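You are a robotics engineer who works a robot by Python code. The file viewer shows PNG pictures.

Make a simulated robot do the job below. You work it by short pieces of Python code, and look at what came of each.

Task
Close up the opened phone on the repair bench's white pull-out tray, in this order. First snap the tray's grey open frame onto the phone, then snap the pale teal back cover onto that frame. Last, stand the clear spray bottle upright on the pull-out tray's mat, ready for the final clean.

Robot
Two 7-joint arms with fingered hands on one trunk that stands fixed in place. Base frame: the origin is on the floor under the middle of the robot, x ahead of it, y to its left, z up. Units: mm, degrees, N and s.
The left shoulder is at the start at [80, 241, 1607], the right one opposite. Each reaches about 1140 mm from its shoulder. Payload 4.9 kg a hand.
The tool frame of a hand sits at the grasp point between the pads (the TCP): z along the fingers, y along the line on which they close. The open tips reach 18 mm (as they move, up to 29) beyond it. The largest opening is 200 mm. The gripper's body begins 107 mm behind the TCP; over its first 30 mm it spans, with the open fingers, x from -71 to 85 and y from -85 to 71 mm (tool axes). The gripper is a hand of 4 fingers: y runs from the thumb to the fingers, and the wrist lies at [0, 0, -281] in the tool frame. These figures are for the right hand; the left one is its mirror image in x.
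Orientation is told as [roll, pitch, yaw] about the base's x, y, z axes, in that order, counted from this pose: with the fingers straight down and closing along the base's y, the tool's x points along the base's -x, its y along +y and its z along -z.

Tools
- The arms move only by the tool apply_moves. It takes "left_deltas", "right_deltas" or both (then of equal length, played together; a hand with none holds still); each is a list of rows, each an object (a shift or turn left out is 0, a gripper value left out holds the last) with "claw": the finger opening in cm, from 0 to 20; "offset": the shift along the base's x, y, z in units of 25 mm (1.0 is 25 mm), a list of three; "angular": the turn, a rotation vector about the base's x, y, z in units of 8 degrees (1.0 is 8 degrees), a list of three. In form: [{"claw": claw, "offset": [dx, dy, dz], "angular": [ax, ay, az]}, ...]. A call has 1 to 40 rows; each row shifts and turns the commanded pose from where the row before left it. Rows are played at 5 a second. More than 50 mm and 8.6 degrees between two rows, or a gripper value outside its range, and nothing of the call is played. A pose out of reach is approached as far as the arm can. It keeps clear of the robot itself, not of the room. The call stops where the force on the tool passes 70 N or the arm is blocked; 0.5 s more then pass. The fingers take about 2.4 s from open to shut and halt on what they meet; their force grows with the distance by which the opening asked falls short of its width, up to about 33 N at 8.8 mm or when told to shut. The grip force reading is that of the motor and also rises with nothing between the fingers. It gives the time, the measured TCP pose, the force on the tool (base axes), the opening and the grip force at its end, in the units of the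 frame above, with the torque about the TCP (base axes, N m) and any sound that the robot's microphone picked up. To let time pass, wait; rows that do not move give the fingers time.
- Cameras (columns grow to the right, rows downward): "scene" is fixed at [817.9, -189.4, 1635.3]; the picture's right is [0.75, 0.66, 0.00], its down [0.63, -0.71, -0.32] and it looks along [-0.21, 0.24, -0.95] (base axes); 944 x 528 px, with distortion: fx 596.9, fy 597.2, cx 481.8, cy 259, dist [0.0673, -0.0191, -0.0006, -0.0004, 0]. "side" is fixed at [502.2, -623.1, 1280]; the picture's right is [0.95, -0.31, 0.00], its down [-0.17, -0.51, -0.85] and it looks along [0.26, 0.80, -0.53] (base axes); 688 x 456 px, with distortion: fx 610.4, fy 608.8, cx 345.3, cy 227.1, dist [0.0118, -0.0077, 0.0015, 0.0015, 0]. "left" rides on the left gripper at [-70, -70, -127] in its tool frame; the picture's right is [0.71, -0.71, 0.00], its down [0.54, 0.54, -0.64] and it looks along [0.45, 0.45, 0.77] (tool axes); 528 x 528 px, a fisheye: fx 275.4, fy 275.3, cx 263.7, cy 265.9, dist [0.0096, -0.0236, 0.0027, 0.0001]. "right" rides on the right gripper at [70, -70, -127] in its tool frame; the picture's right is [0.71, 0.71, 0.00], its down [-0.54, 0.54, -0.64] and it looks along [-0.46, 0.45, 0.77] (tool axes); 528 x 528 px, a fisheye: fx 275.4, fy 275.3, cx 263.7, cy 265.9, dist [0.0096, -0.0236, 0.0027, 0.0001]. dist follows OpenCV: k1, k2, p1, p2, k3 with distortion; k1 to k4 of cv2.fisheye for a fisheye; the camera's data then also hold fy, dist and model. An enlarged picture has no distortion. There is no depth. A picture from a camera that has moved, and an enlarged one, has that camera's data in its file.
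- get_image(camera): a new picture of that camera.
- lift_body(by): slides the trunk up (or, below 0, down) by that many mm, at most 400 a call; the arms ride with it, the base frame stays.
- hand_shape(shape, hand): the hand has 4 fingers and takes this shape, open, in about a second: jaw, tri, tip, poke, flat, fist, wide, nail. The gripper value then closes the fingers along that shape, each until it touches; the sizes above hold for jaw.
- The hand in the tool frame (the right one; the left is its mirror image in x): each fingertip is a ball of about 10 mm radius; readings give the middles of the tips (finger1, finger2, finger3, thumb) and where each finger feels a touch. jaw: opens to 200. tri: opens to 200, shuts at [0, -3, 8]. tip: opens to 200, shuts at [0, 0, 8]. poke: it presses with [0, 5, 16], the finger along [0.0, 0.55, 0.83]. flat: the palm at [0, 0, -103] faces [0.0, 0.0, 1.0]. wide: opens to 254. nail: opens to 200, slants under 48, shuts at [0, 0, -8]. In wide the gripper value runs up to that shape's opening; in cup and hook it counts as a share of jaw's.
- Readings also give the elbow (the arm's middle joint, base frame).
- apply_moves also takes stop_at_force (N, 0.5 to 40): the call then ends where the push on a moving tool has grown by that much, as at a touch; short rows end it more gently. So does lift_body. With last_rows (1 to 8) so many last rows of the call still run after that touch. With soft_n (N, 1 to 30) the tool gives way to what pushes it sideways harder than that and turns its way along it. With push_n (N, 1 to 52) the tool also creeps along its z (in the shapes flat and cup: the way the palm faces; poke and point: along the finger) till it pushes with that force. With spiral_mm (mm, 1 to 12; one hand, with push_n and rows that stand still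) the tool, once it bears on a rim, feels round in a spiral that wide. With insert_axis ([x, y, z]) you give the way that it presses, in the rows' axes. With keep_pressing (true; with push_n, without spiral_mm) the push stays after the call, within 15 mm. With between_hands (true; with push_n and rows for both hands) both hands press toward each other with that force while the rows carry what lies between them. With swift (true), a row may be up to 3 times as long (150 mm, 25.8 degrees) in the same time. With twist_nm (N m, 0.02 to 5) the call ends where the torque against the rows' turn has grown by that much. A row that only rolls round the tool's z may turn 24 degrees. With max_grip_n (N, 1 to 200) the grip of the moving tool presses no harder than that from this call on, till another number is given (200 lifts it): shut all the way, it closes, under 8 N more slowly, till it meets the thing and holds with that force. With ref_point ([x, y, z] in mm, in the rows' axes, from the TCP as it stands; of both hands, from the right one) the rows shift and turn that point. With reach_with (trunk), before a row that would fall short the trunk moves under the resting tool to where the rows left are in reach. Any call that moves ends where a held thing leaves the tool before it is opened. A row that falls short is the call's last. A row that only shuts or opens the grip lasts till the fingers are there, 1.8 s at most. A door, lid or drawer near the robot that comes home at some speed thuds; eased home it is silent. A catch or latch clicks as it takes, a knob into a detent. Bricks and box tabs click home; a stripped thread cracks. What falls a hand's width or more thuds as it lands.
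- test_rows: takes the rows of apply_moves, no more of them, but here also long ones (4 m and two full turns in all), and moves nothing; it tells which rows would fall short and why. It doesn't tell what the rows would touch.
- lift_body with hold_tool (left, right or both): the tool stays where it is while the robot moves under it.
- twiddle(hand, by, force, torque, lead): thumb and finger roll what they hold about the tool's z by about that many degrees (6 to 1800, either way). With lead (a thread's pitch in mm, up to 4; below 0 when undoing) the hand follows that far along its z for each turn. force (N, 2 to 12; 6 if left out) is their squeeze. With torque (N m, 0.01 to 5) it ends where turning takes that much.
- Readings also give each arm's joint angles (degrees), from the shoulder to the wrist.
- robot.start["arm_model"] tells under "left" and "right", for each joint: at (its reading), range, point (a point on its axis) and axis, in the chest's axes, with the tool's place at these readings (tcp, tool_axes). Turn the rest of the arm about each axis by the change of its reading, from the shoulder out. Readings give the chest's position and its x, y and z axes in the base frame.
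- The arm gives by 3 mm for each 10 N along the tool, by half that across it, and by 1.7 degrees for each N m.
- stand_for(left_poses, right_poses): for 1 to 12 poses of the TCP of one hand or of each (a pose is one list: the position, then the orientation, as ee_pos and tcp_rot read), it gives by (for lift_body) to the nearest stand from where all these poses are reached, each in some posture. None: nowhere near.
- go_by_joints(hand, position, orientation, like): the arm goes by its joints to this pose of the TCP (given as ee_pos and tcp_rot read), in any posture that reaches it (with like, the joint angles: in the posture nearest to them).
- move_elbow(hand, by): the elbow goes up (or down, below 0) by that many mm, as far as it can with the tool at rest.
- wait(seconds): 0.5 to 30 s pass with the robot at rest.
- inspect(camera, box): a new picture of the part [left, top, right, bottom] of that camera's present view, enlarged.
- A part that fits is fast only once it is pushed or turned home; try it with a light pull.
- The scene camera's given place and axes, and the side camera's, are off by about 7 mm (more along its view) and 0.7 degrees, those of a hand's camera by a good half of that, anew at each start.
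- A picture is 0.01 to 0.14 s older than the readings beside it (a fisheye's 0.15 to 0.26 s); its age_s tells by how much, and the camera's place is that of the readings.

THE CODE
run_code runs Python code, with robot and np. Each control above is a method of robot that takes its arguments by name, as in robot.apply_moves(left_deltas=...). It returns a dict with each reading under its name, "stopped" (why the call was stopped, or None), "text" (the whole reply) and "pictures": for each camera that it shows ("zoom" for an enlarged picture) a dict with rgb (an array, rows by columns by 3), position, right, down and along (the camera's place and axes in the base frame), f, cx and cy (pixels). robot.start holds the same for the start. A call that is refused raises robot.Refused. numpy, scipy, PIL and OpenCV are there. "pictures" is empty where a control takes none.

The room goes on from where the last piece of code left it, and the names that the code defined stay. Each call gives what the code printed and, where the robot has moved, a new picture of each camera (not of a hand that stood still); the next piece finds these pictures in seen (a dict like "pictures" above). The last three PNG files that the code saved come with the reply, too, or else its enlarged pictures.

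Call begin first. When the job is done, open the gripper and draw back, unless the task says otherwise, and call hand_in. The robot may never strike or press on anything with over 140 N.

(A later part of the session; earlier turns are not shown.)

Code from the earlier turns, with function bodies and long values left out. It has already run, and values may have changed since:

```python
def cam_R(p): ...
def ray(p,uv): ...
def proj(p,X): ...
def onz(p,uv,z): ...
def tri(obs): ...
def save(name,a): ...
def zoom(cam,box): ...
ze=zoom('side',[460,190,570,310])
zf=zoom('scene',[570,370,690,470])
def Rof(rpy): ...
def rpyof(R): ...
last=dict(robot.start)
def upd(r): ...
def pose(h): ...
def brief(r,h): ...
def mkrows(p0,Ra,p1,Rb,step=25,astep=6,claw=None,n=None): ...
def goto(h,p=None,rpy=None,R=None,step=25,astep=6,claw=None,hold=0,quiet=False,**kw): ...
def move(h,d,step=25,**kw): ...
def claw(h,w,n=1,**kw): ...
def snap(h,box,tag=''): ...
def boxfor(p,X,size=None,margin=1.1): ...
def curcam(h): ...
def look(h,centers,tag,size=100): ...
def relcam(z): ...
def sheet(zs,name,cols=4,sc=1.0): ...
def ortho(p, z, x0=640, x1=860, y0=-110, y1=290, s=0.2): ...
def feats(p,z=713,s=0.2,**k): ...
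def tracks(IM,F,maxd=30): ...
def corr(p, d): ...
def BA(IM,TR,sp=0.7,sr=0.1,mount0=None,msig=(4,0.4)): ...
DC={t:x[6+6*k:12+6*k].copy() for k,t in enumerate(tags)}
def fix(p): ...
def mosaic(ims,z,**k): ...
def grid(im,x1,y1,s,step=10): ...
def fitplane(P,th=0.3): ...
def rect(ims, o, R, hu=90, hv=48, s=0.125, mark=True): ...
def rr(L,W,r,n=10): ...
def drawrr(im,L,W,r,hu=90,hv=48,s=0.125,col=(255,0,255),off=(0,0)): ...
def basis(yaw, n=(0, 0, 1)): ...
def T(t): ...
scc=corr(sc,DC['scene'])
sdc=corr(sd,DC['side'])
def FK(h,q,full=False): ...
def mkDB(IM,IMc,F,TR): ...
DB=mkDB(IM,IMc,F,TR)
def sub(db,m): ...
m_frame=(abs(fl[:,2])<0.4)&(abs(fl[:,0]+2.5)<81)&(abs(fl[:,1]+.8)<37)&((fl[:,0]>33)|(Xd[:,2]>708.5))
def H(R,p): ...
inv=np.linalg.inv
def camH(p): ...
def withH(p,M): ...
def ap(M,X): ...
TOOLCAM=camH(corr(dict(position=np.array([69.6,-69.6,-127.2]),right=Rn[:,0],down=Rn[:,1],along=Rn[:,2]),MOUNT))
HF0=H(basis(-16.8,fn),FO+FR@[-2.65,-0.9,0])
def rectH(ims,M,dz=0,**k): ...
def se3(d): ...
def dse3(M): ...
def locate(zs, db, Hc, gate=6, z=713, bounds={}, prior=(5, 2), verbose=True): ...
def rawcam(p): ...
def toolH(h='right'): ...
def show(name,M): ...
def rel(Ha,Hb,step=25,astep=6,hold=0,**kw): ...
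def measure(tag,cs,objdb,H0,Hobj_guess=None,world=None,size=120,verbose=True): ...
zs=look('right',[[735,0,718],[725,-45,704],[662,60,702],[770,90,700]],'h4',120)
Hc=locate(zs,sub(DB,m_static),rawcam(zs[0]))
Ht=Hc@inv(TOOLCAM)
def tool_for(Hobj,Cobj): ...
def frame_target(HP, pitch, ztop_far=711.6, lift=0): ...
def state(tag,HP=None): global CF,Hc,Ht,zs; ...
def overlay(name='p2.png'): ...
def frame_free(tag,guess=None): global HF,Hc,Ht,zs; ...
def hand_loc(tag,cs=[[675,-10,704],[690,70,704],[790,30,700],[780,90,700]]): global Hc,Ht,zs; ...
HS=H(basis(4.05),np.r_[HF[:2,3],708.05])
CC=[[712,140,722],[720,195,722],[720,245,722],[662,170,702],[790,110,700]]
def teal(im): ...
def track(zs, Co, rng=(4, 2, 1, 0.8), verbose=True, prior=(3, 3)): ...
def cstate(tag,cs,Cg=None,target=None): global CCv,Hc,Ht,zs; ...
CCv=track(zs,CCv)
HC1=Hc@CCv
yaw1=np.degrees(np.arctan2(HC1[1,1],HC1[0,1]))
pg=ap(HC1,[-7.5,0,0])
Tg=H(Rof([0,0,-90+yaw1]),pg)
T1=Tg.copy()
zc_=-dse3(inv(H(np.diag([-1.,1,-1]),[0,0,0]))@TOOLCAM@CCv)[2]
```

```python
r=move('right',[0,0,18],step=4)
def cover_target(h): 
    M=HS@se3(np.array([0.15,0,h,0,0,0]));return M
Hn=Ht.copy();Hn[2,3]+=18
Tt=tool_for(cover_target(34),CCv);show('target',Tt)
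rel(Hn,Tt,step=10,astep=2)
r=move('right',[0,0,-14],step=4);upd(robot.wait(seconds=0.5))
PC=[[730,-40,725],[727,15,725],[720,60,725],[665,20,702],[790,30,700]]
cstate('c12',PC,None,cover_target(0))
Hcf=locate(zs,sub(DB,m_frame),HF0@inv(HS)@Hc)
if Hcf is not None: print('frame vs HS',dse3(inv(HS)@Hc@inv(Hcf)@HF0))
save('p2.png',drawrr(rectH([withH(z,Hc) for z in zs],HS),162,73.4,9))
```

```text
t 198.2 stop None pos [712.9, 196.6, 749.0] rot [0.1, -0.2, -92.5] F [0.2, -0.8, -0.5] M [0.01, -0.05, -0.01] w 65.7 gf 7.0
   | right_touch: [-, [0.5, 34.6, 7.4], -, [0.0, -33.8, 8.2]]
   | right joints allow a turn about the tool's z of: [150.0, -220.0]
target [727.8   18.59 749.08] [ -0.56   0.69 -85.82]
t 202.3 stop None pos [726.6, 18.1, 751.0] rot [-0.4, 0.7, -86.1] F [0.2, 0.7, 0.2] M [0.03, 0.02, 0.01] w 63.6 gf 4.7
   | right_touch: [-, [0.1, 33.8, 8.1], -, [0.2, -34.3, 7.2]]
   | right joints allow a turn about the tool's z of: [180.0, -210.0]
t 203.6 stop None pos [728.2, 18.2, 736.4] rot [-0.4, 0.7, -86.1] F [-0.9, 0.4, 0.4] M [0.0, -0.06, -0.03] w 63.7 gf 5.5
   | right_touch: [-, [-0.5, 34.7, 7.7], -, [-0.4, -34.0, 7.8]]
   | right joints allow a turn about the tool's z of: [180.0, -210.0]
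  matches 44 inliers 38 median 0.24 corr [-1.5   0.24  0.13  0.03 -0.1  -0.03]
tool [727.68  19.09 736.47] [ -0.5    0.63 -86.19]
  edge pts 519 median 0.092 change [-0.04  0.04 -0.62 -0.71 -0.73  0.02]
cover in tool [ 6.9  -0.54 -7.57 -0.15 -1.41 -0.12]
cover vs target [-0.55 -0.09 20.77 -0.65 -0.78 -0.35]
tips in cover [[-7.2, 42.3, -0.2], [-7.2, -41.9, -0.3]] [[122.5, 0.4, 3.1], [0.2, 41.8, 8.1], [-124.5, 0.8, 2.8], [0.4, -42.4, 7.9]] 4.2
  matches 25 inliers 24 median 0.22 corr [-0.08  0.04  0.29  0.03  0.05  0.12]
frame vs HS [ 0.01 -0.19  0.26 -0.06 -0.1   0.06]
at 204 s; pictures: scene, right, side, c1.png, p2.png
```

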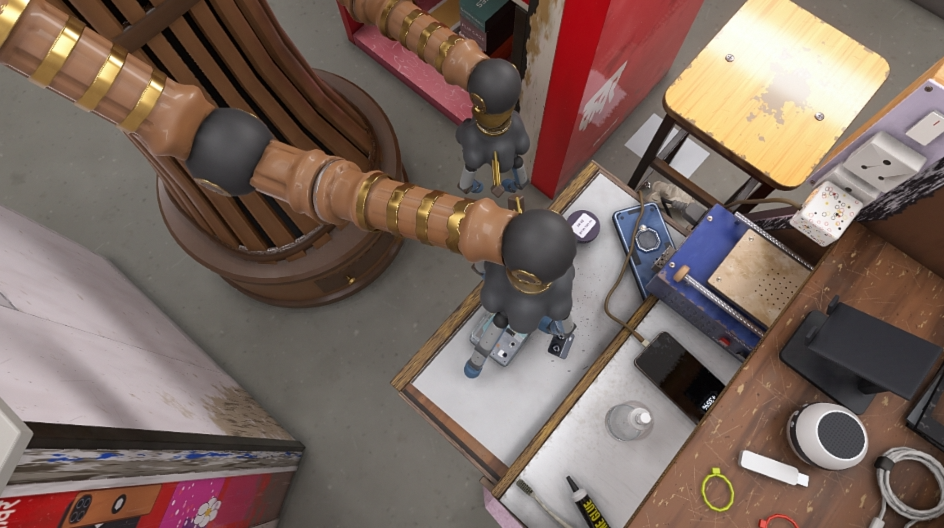

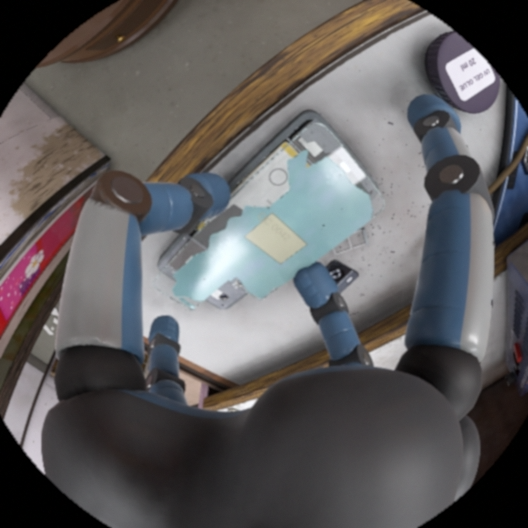

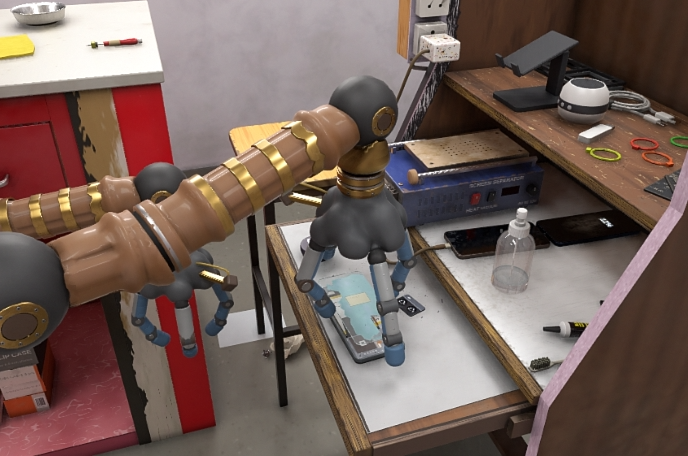

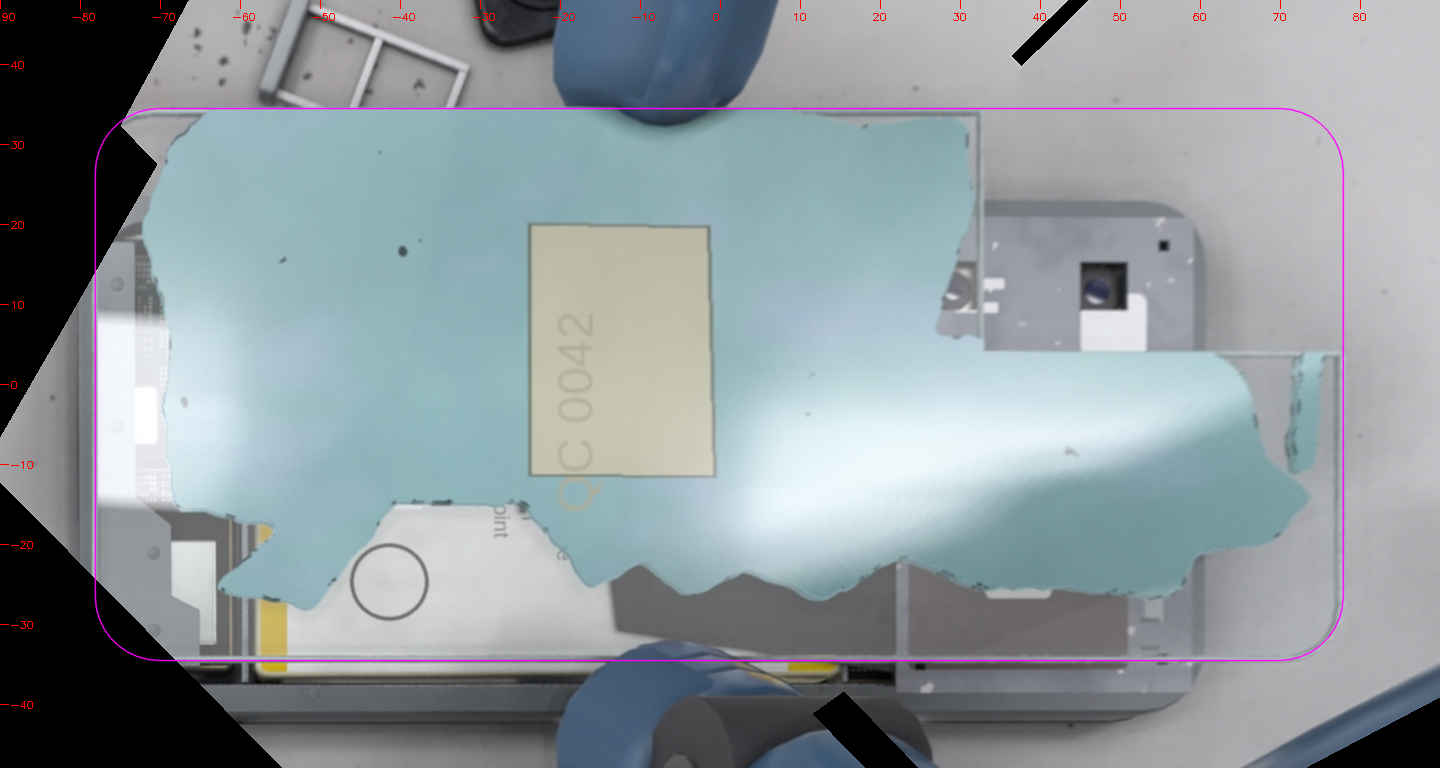

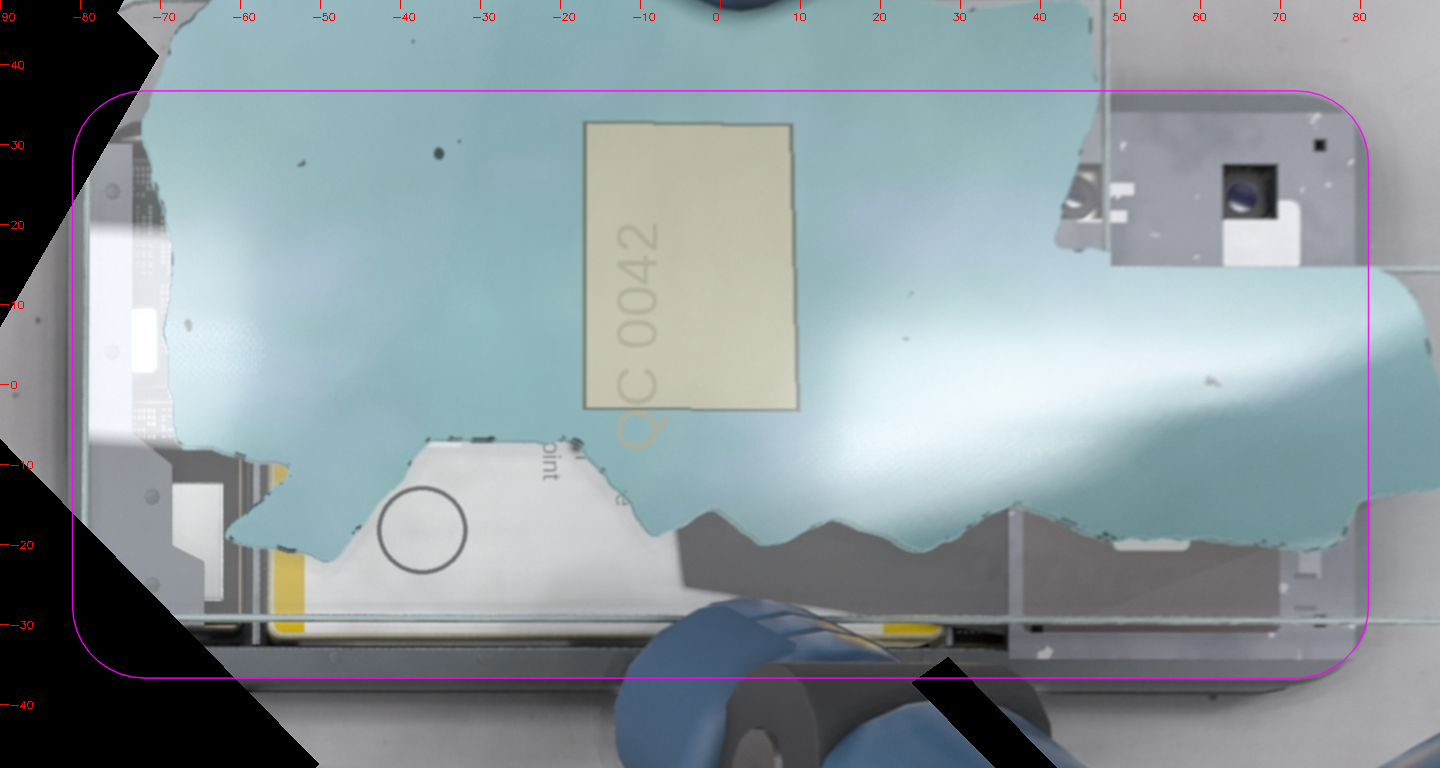

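```python
PC=[[730,-40,718],[727,15,718],[720,65,718],[665,20,702],[790,40,700],[665,90,702]]
Tt=tool_for(cover_target(11),CCv);show('target',Tt)
rel(Ht,Tt,step=3,astep=0.4);upd(robot.wait(seconds=0.5))
cstate('c13',PC,None,cover_target(0))
```

```text
target [727.68  18.44 726.79] [  0.15   1.41 -85.83]
t 205.4 stop None pos [728.8, 17.5, 727.4] rot [0.1, 1.5, -85.8] F [0.5, -0.1, -0.1] M [0.02, -0.03, -0.03] w 64.8 gf 6.5
   | right_touch: [-, [0.2, 34.1, 8.4], -, [-0.4, -34.1, 8.6]]
   | right joints allow a turn about the tool's z of: [180.0, -210.0]
  matches 57 inliers 54 median 0.14 corr [-0.39  1.09  0.74  0.05 -0.09 -0.02]
tool [727.91  17.94 726.12] [ -0.05   1.62 -85.65]
  edge pts 523 median 0.092 change [-0.    0.15  0.23  0.21 -0.2  -0.03]
cover in tool [ 6.89 -0.39 -7.34  0.06 -1.61 -0.15]
cover vs target [ 0.49  0.34 10.54  0.01  0.02  0.15]
tips in cover [[-7.4, 41.5, -0.8], [-7.2, -42.0, -0.3]] [[116.1, 0.2, 6.7], [0.4, 41.1, 8.3], [-116.2, -0.4, 6.0], [0.4, -42.4, 7.9]] 5.0
at 206 s; pictures: scene, right, side, c1.png
```

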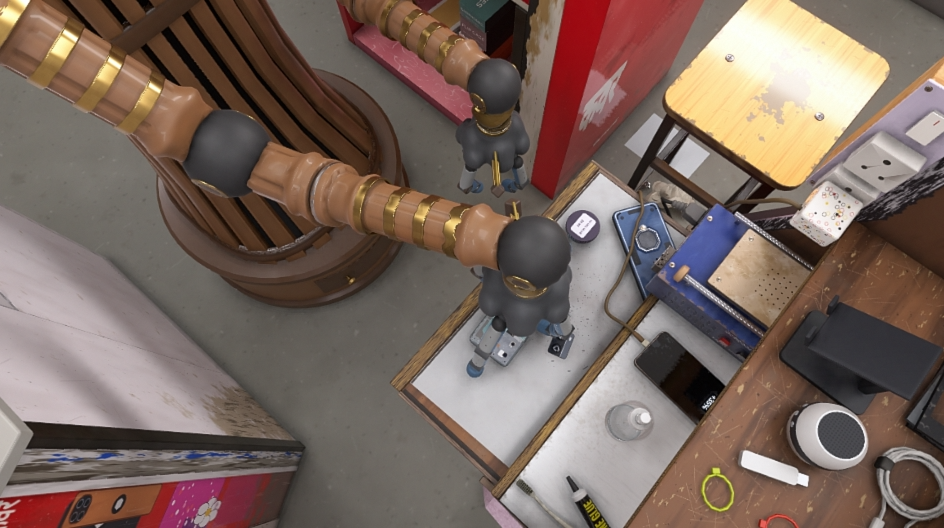

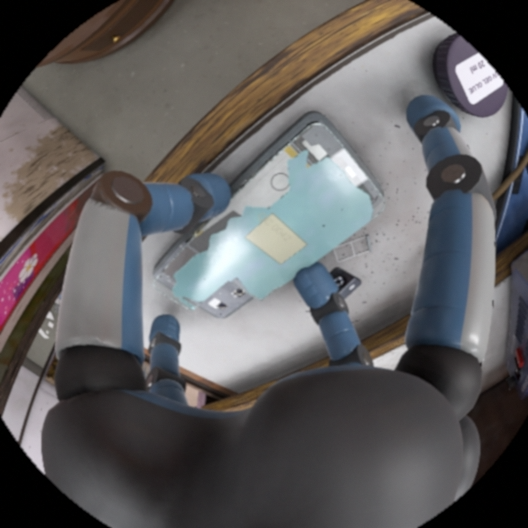

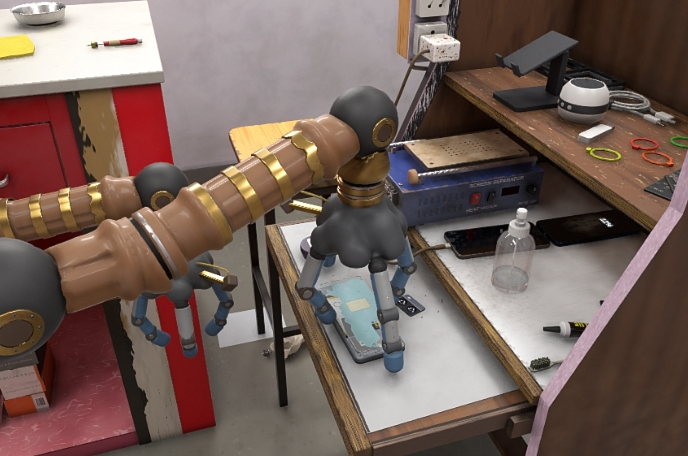

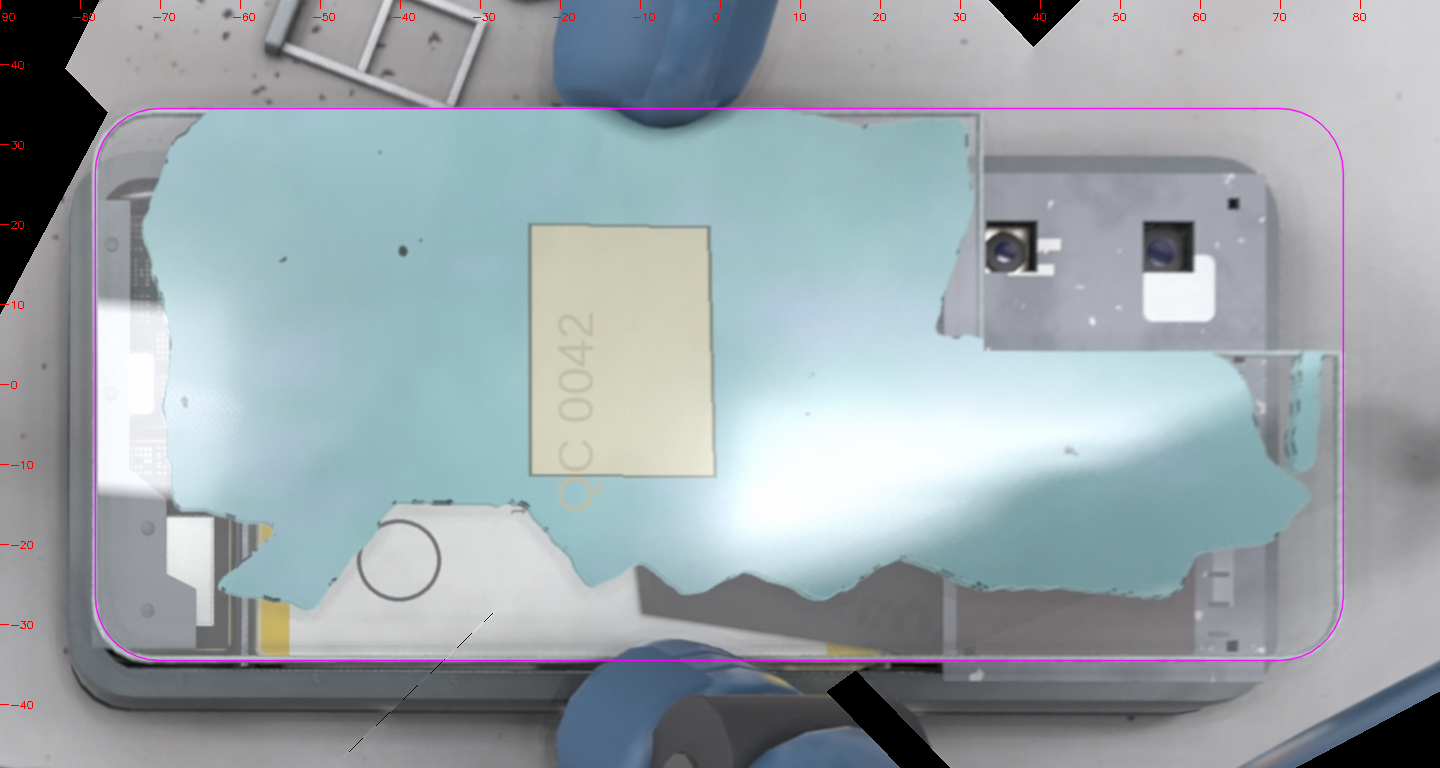

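```python
r=move('right',-0.4*HS[:3,0]-0.3*HS[:3,1]+[0,0,-1],step=1.5)
r=move('right',[0,0,-4],step=0.6,stop_at_force=2);upd(robot.wait(seconds=0.5))
cstate('c14',PC,None,cover_target(0))
zz=zoom('side',[300,265,420,375]);save('s.png',zz['rgb'])
```

```text
t 206.5 stop None pos [728.0, 16.7, 725.1] rot [0.1, 1.5, -85.8] F [0.1, 0.4, 0.1] M [0.0, -0.01, 0.01] w 64.4 gf 5.6
   | right_touch: [-, [-0.2, 34.5, 8.4], -, [0.2, -33.8, 8.2]]
   | right joints allow a turn about the tool's z of: [180.0, -210.0]
t 208.5 stop stopped in row 7 (right hand): the force on the tool changed by as much as was asked; the commanded pose now lies on the row's line, as far along as the tool got pos [727.7, 17.1, 722.8] rot [0.1, 1.5, -85.8] F [0.1, -0.6, 0.4] M [-0.01, 0.01, -0.02] w 65.4 gf 4.9
   | right_touch: [-, [0.2, 34.0, 9.2], -, [-0.8, -35.1, 8.1]]
   | right joints allow a turn about the tool's z of: [180.0, -210.0]
   | stopped in row 7 (right hand): the force on the tool changed by as much as was asked; the commanded pose now lies on the row's line, as far along as the tool got
  matches 61 inliers 58 median 0.18 corr [ 0.3   0.47  1.39  0.07 -0.04  0.03]
tool [727.77  18.48 722.84] [  0.06   1.65 -85.66]
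  edge pts 519 median 0.09 change [-0.12 -0.19  0.3   0.38 -0.16  0.17]
cover in tool [ 6.76 -0.58 -7.04  0.44 -1.77  0.03]
cover vs target [-0.19  0.06  7.55  0.5  -0.12  0.31]
tips in cover [[-7.2, 41.7, -1.4], [-7.2, -41.8, -0.3]] [[115.8, 0.4, 4.9], [0.4, 41.1, 8.3], [-116.3, 0.5, 5.8], [0.4, -42.4, 7.9]] 7.0
at 209 s; pictures: scene, side, c1.png, s.png
```

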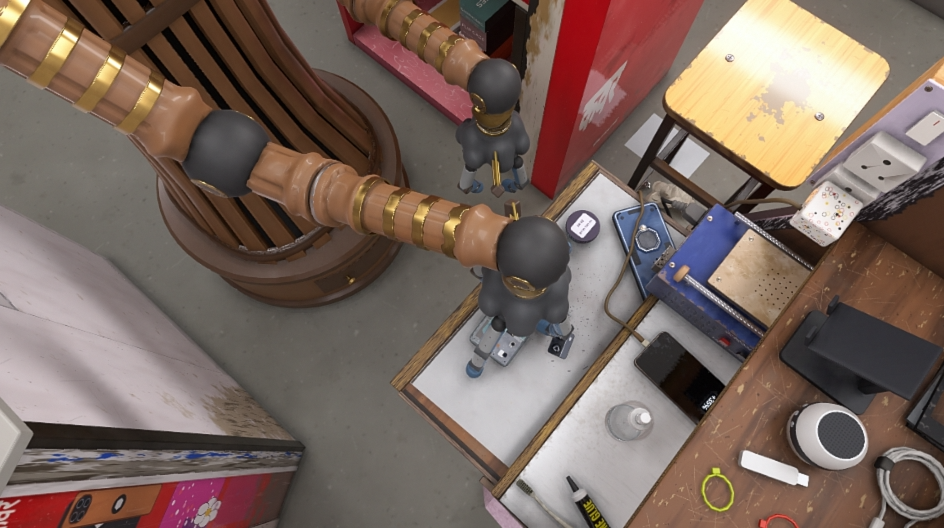

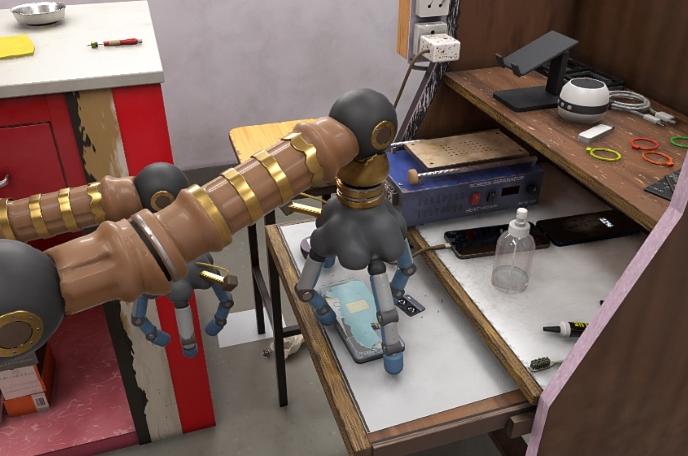

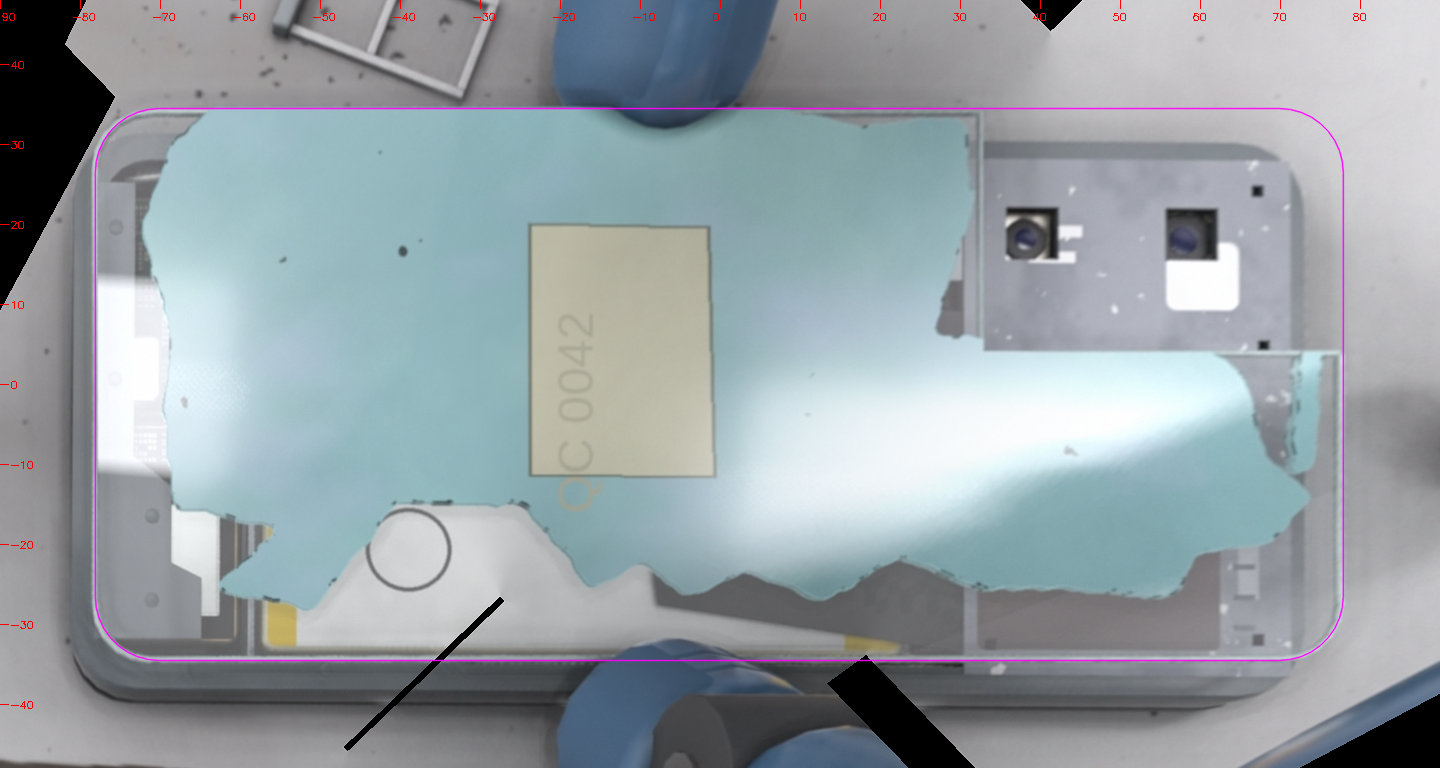

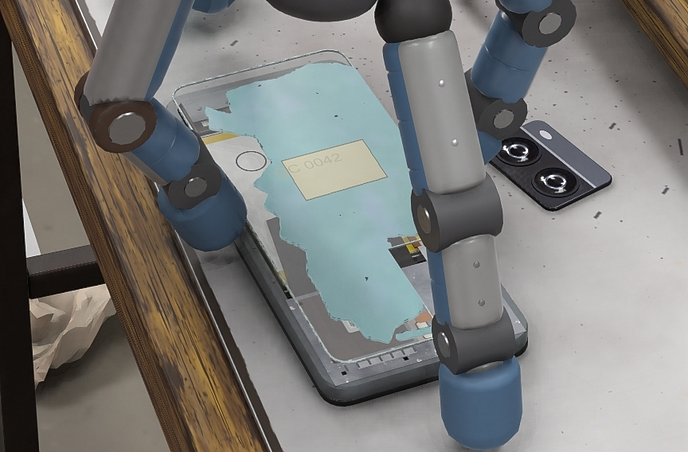

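```python
r=upd(robot.apply_moves(right_deltas=[{'claw':7.8},{'claw':7.8,'offset':[0,0,0.1]},{'offset':[0,0,0.4]},{'offset':[0,0,0.8]},{'offset':[0,0,0.6]}]));brief(r,'right')
upd(robot.wait(seconds=0.5))
PC0=[[730,-40,709],[727,15,709],[720,65,709],[665,20,702],[790,40,700],[665,90,702]]
cstate('c15',PC0,cover_target(0.8),cover_target(0))
Hcf=locate(zs,sub(DB,m_frame),HF0@inv(HS)@Hc)
if Hcf is not None: print('frame vs HS',dse3(inv(HS)@Hc@inv(Hcf)@HF0))
zz=zoom('side',[300,265,420,375]);save('s.png',zz['rgb'])
```

```text
t 211.2 stop None pos [728.6, 17.9, 770.4] rot [0.1, 1.6, -85.7] F [-0.6, -0.9, -0.6] M [0.02, 0.0, 0.04] w 77.7 gf 0.1
   | right joints allow a turn about the tool's z of: [190.0, -220.0]
  matches 125 inliers 113 median 0.13 corr [-1.16  0.47 -0.22  0.02 -0.03  0.02]
tool [727.34  17.71 770.42] [ -0.02   1.61 -85.68]
  edge pts 442 median 0.088 change [ 0.73 -0.63 -0.07  0.16 -0.16  0.42]
cover in tool [  8.46  -0.76 -61.43   0.18  -1.77   0.15]
cover vs target [ 0.73 -0.63  0.73  0.16 -0.16  0.42]
tips in cover [[-6.2, 48.8, 53.7], [-6.2, -47.2, 53.7]] [[146.2, 0.2, -13.0], [-0.5, 47.9, 7.8], [-145.6, -1.0, -12.7], [-0.7, -48.1, 8.1]] 0.1
  matches 76 inliers 74 median 0.26 corr [-0.23 -0.66  0.07 -0.15  0.07 -0.03]
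frame vs HS [-0.04 -0.04  0.21 -0.13  0.09 -0.06]
at 212 s; pictures: scene, right, side, c1.png, s.png
```

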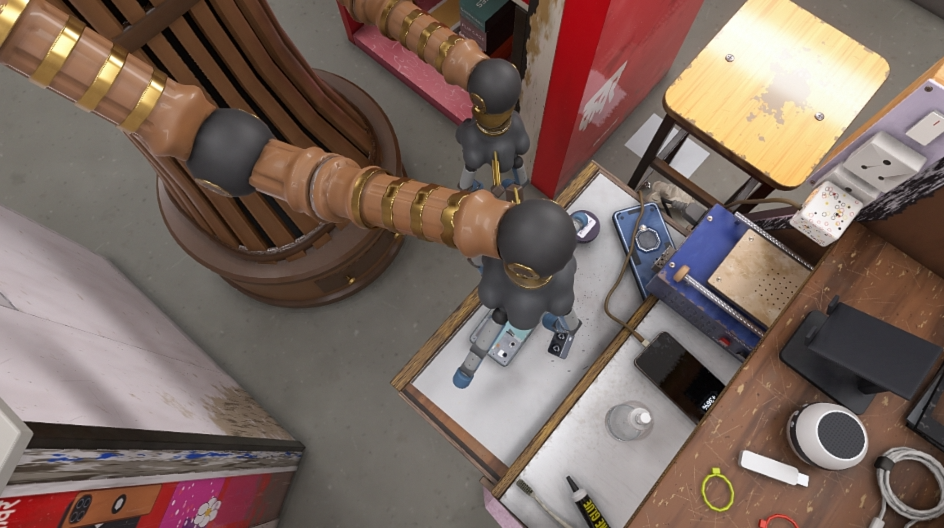

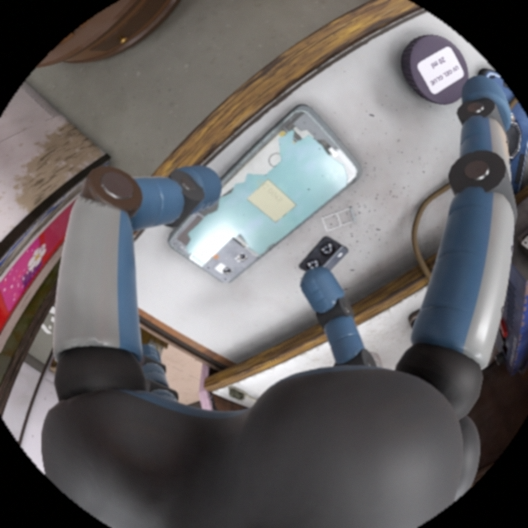

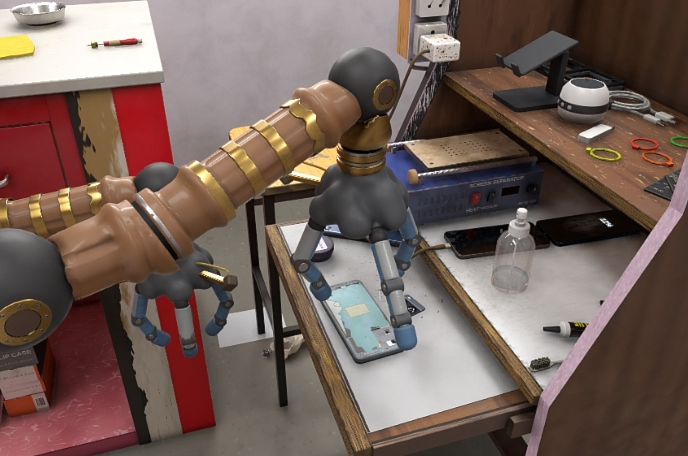

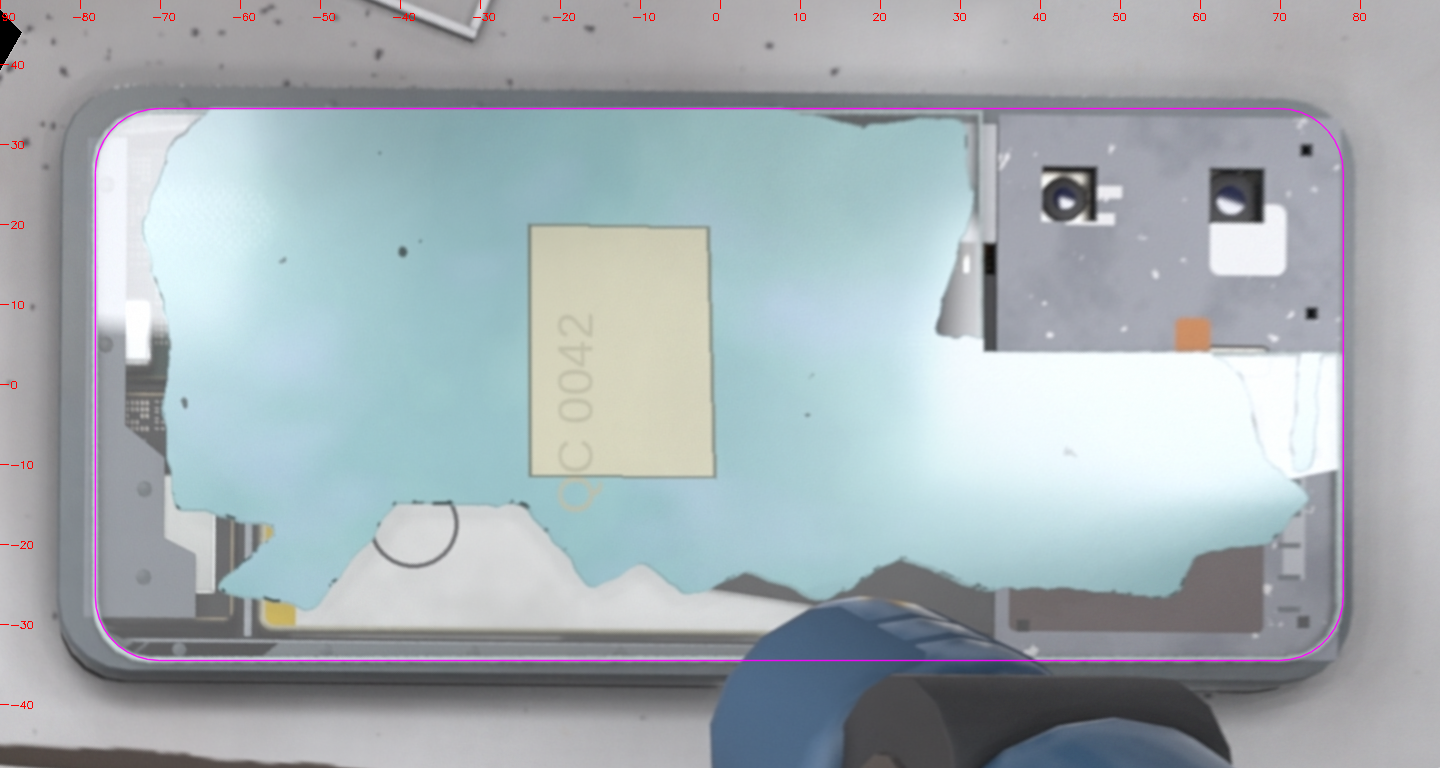

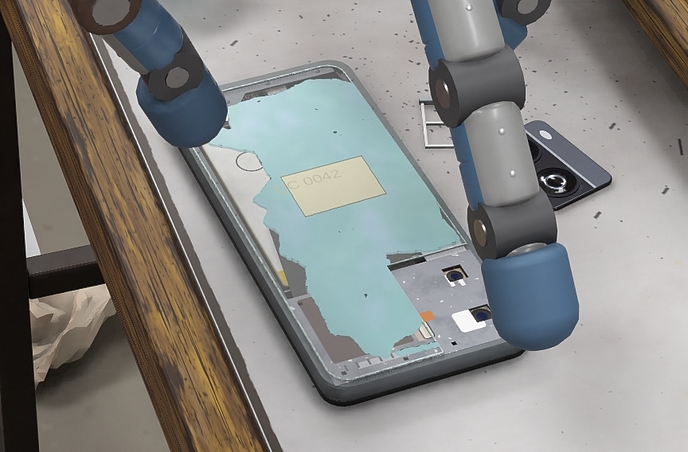

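```python
pc=ap(HS,[-5,0,0])
r=goto('right',[722,15,790],[0,0,4.1-45])
r=upd(robot.hand_shape(shape='jaw',hand='right'))
claw('right',69,2)
r=goto('right',np.r_[pc[:2],740],[0,0,4.1-45]);upd(robot.wait(seconds=0.5))
hand_loc('p3')
Tt=H(Rof([0,0,4.1-45]),np.r_[pc[:2],732])
rel(Ht,Tt,step=4);upd(robot.wait(seconds=0.5))
hand_loc('p4');print(ap(inv(HS)@Ht,last['right_fingertips']))
r=move('right',[0,0,-8],step=0.8,stop_at_force=3)
heard='heard' in r['text']
for f in [8,14]:
    r=upd(robot.apply_moves(right_deltas=[{'offset':[0,0,0]}]*6,push_n=f));brief(r,'right')
```

```text
t 213.6 stop None pos [720.6, 14.1, 789.8] rot [0.1, 0.4, -40.6] F [0.0, 0.3, 0.3] M [0.02, 0.03, 0.02] w 77.7 gf 0.1
   | right joints allow a turn about the tool's z of: [230.0, -180.0]
t 217.7 stop None pos [720.6, 14.2, 789.5] rot [0.0, 0.4, -40.9] F [0.6, 0.0, 0.8] M [0.01, 0.03, -0.03] w 69.0 gf 0.1
   | left_mean force: [-0.08, 0.04, -0.22]
   | right_mean force: [0.07, 0.05, 0.05]
   | right joints allow a turn about the tool's z of: [230.0, -180.0]
t 218.7 stop None pos [728.5, 16.5, 740.5] rot [-0.1, -0.1, -40.9] F [0.4, 0.5, 0.7] M [0.02, -0.01, -0.01] w 69.1 gf 0.0
   | right joints allow a turn about the tool's z of: [220.0, -160.0]
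  matches 96 inliers 85 median 0.2 corr [ 0.2   0.26 -0.44  0.06  0.03  0.08]
tool [728.03  17.91 739.86] [ -0.04  -0.08 -40.81]
t 220.0 stop None pos [727.9, 15.9, 733.6] rot [-0.1, -0.1, -40.9] F [0.0, 0.2, -0.1] M [0.01, 0.01, 0.03] w 69.1 gf 0.0
   | right joints allow a turn about the tool's z of: [220.0, -160.0]
  matches 105 inliers 97 median 0.21 corr [-0.86 -0.09  0.17  0.    0.07 -0.08]
tool [727.59  16.99 732.09] [ -0.01  -0.09 -40.81]
[[-35.57 -30.44  16.18]
 [-36.86  31.5   15.73]
 [ 25.93  31.37  16.51]
 [ 25.87 -31.07  16.25]]
t 222.6 stop stopped in row 8 (right hand): the force on the tool changed by as much as was asked; the commanded pose now lies on the row's line, as far along as the tool got pos [727.5, 17.0, 729.3] rot [0.0, -0.1, -40.9] F [0.4, 0.6, 0.8] M [0.05, 0.0, 0.0] w 69.6 gf 0.2
   | right_touch: [[43.1, -1.6, 18.8], -, -, -]
   | right joints allow a turn about the tool's z of: [220.0, -160.0]
   | heard: snap
   | stopped in row 8 (right hand): the force on the tool changed by as much as was asked; the commanded pose now lies on the row's line, as far along as the tool got
t 224.2 stop None pos [727.5, 17.2, 729.3] rot [0.1, -0.1, -40.9] F [-1.4, -0.4, 10.0] M [-0.03, 0.09, -0.02] w 67.6 gf 0.0
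   | left_mean force: [0.09, 0.15, -0.13]
   | right_mean force: [-0.5, -0.16, 7.72]
   | right_touch: [[43.2, -1.0, 19.9], [-0.4, 42.1, 20.4], [-42.6, -0.2, 20.2], [-2.0, -46.9, 18.7]]
   | right joints allow a turn about the tool's z of: [220.0, -160.0]
t 225.8 stop None pos [727.4, 17.2, 729.1] rot [0.2, -0.1, -40.9] F [-1.2, -1.4, 13.0] M [0.03, 0.06, -0.04] w 70.4 gf 0.1
   | left_mean force: [-0.05, 0.16, 0.14]
   | right_mean force: [-0.65, -0.18, 13.06]
   | right_touch: [[42.6, -1.0, 19.1], [1.4, 42.5, 19.6], [-42.9, -1.5, 18.9], -]
   | right joints allow a turn about the tool's z of: [220.0, -160.0]
at 226 s; pictures: scene, right, side, 522_zoom.png, 523_zoom.png, 524_zoom.png
```

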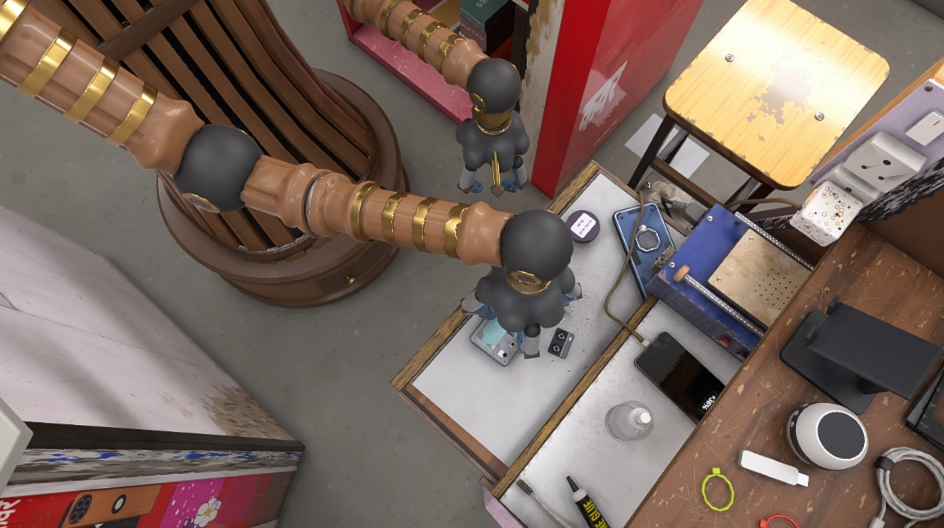

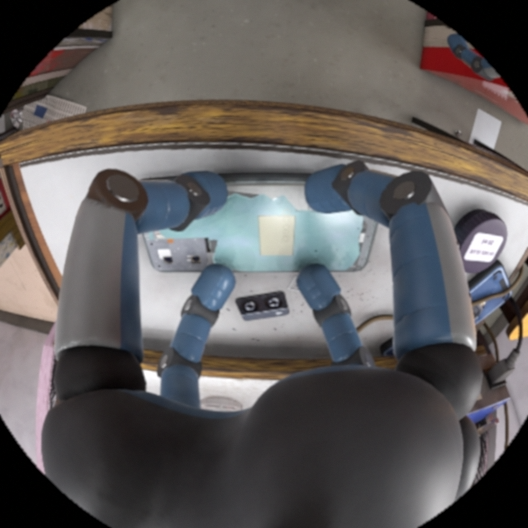

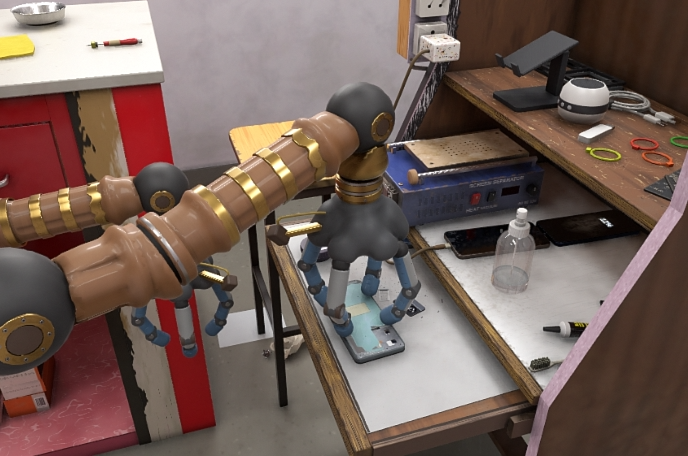

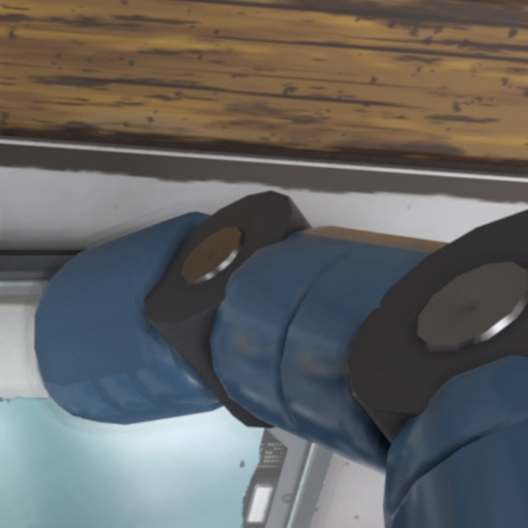

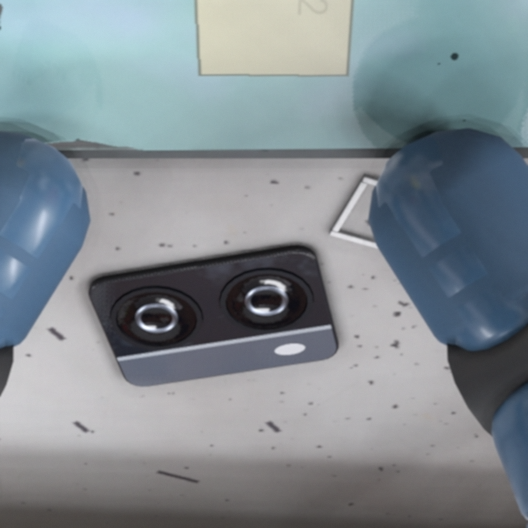

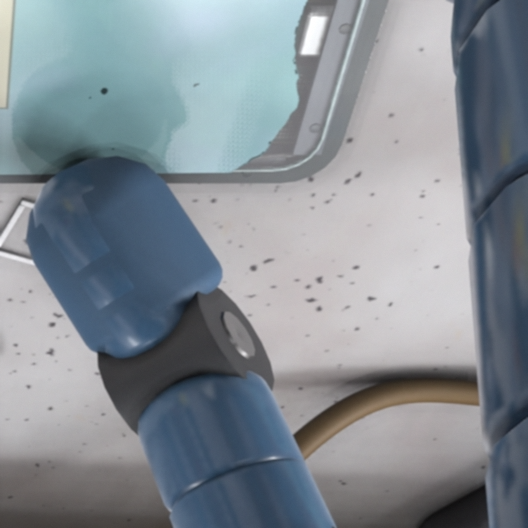

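```python
r=move('right',[0,0,15],step=5)
r=move('right',[0,0,45],claw=None) if False else move('right',[0,0,45])
claw('right',150,2);upd(robot.wait(seconds=0.5))
cstate('c16',PC0,cover_target(0.8),cover_target(0))
Hcf=locate(zs,sub(DB,m_frame),HF0@inv(HS)@Hc)
if Hcf is not None: print('frame vs HS',dse3(inv(HS)@Hc@inv(Hcf)@HF0))
zz=zoom('side',[300,265,420,375]);save('s.png',zz['rgb'])
zec=corr(ze,DC['side']);zfc=corr(zf,DC['scene'])
print('top',tri([(zfc,(552,249)),(zec,(372,78))]))
print('collar top',tri([(zfc,(528,257)),(zec,(362,127))]))
print('tube end',tri([(zfc,(438,277)),(zec,(326,334))]))
print('shelf corner',tri([(scc,(855,222)),(sdc,(444,75))]))
print('shelf edge',onz(scc,[(855,222),(760,345),(697,428),(630,526)],937),onz(sdc,[(444,75),(560,152),(660,221)],937))
```

```text
t 226.9 stop None pos [726.2, 15.2, 738.3] rot [0.1, -0.1, -40.9] F [0.0, -0.9, -0.3] M [-0.02, 0.01, 0.01] w 70.5 gf 0.0
   | right joints allow a turn about the tool's z of: [220.0, -160.0]
t 227.7 stop None pos [726.9, 16.5, 781.9] rot [0.1, -0.1, -40.9] F [-0.1, 0.3, -0.3] M [0.0, -0.01, -0.01] w 70.5 gf 0.1
   | right joints allow a turn about the tool's z of: [230.0, -170.0]
t 229.2 stop None pos [726.9, 16.5, 781.5] rot [0.1, -0.1, -40.9] F [-0.9, 0.2, 0.2] M [-0.04, 0.01, -0.01] w 146.2 gf 0.1
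   | left_mean force: [0.13, 0.15, -0.03]
   | right_mean force: [0.03, 0.19, -0.05]
   | right joints allow a turn about the tool's z of: [230.0, -170.0]
  matches 140 inliers 132 median 0.17 corr [ 0.11 -0.3   0.92 -0.22  0.04  0.01]
tool [726.26  17.77 781.49] [  0.27  -0.2  -40.83]
  edge pts 496 median 0.083 change [-0.25 -0.02  0.14  0.47 -0.02  0.48]
cover in tool [  4.57  -3.85 -72.5    0.11  -0.12 -44.63]
cover vs target [-0.25 -0.02  0.94  0.47 -0.02  0.48]
tips in cover [[-65.6, 59.6, 63.2], [53.3, -60.8, 64.5]] [[84.4, 0.4, 8.6], [0.4, 84.6, 9.2], [-83.8, -0.3, 7.8], [0.4, -84.6, 8.1]] 0.0
  matches 84 inliers 80 median 0.15 corr [ 0.18  0.21  0.27  0.07 -0.09  0.07]
frame vs HS [-0.11 -0.07  0.19  0.07  0.03  0.11]
top (array([948.6 , -19.42, 862.29]), [0.3272848181750908, 0.32728481817516486])
collar top (array([948.31, -19.98, 841.81]), [0.12991038760610957, 0.12991038760585458])
tube end (array([948.31, -20.43, 748.02]), [0.26605801595811235, 0.2660580159580693])
shelf corner (array([988.46, 320.07, 939.75]), [0.025057922560304247, 0.025057922560561767])
shelf edge [[ 989.1   322.11  937.  ]
 [ 986.82  117.63  937.  ]
 [ 985.27   -6.94  937.  ]
 [ 988.27 -136.04  937.  ]] [[ 992.37  327.58  937.  ]
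 [ 999.51   -7.6   937.  ]
 [ 999.18 -190.33  937.  ]]
at 230 s; pictures: scene, right, side, c1.png, s.png
```

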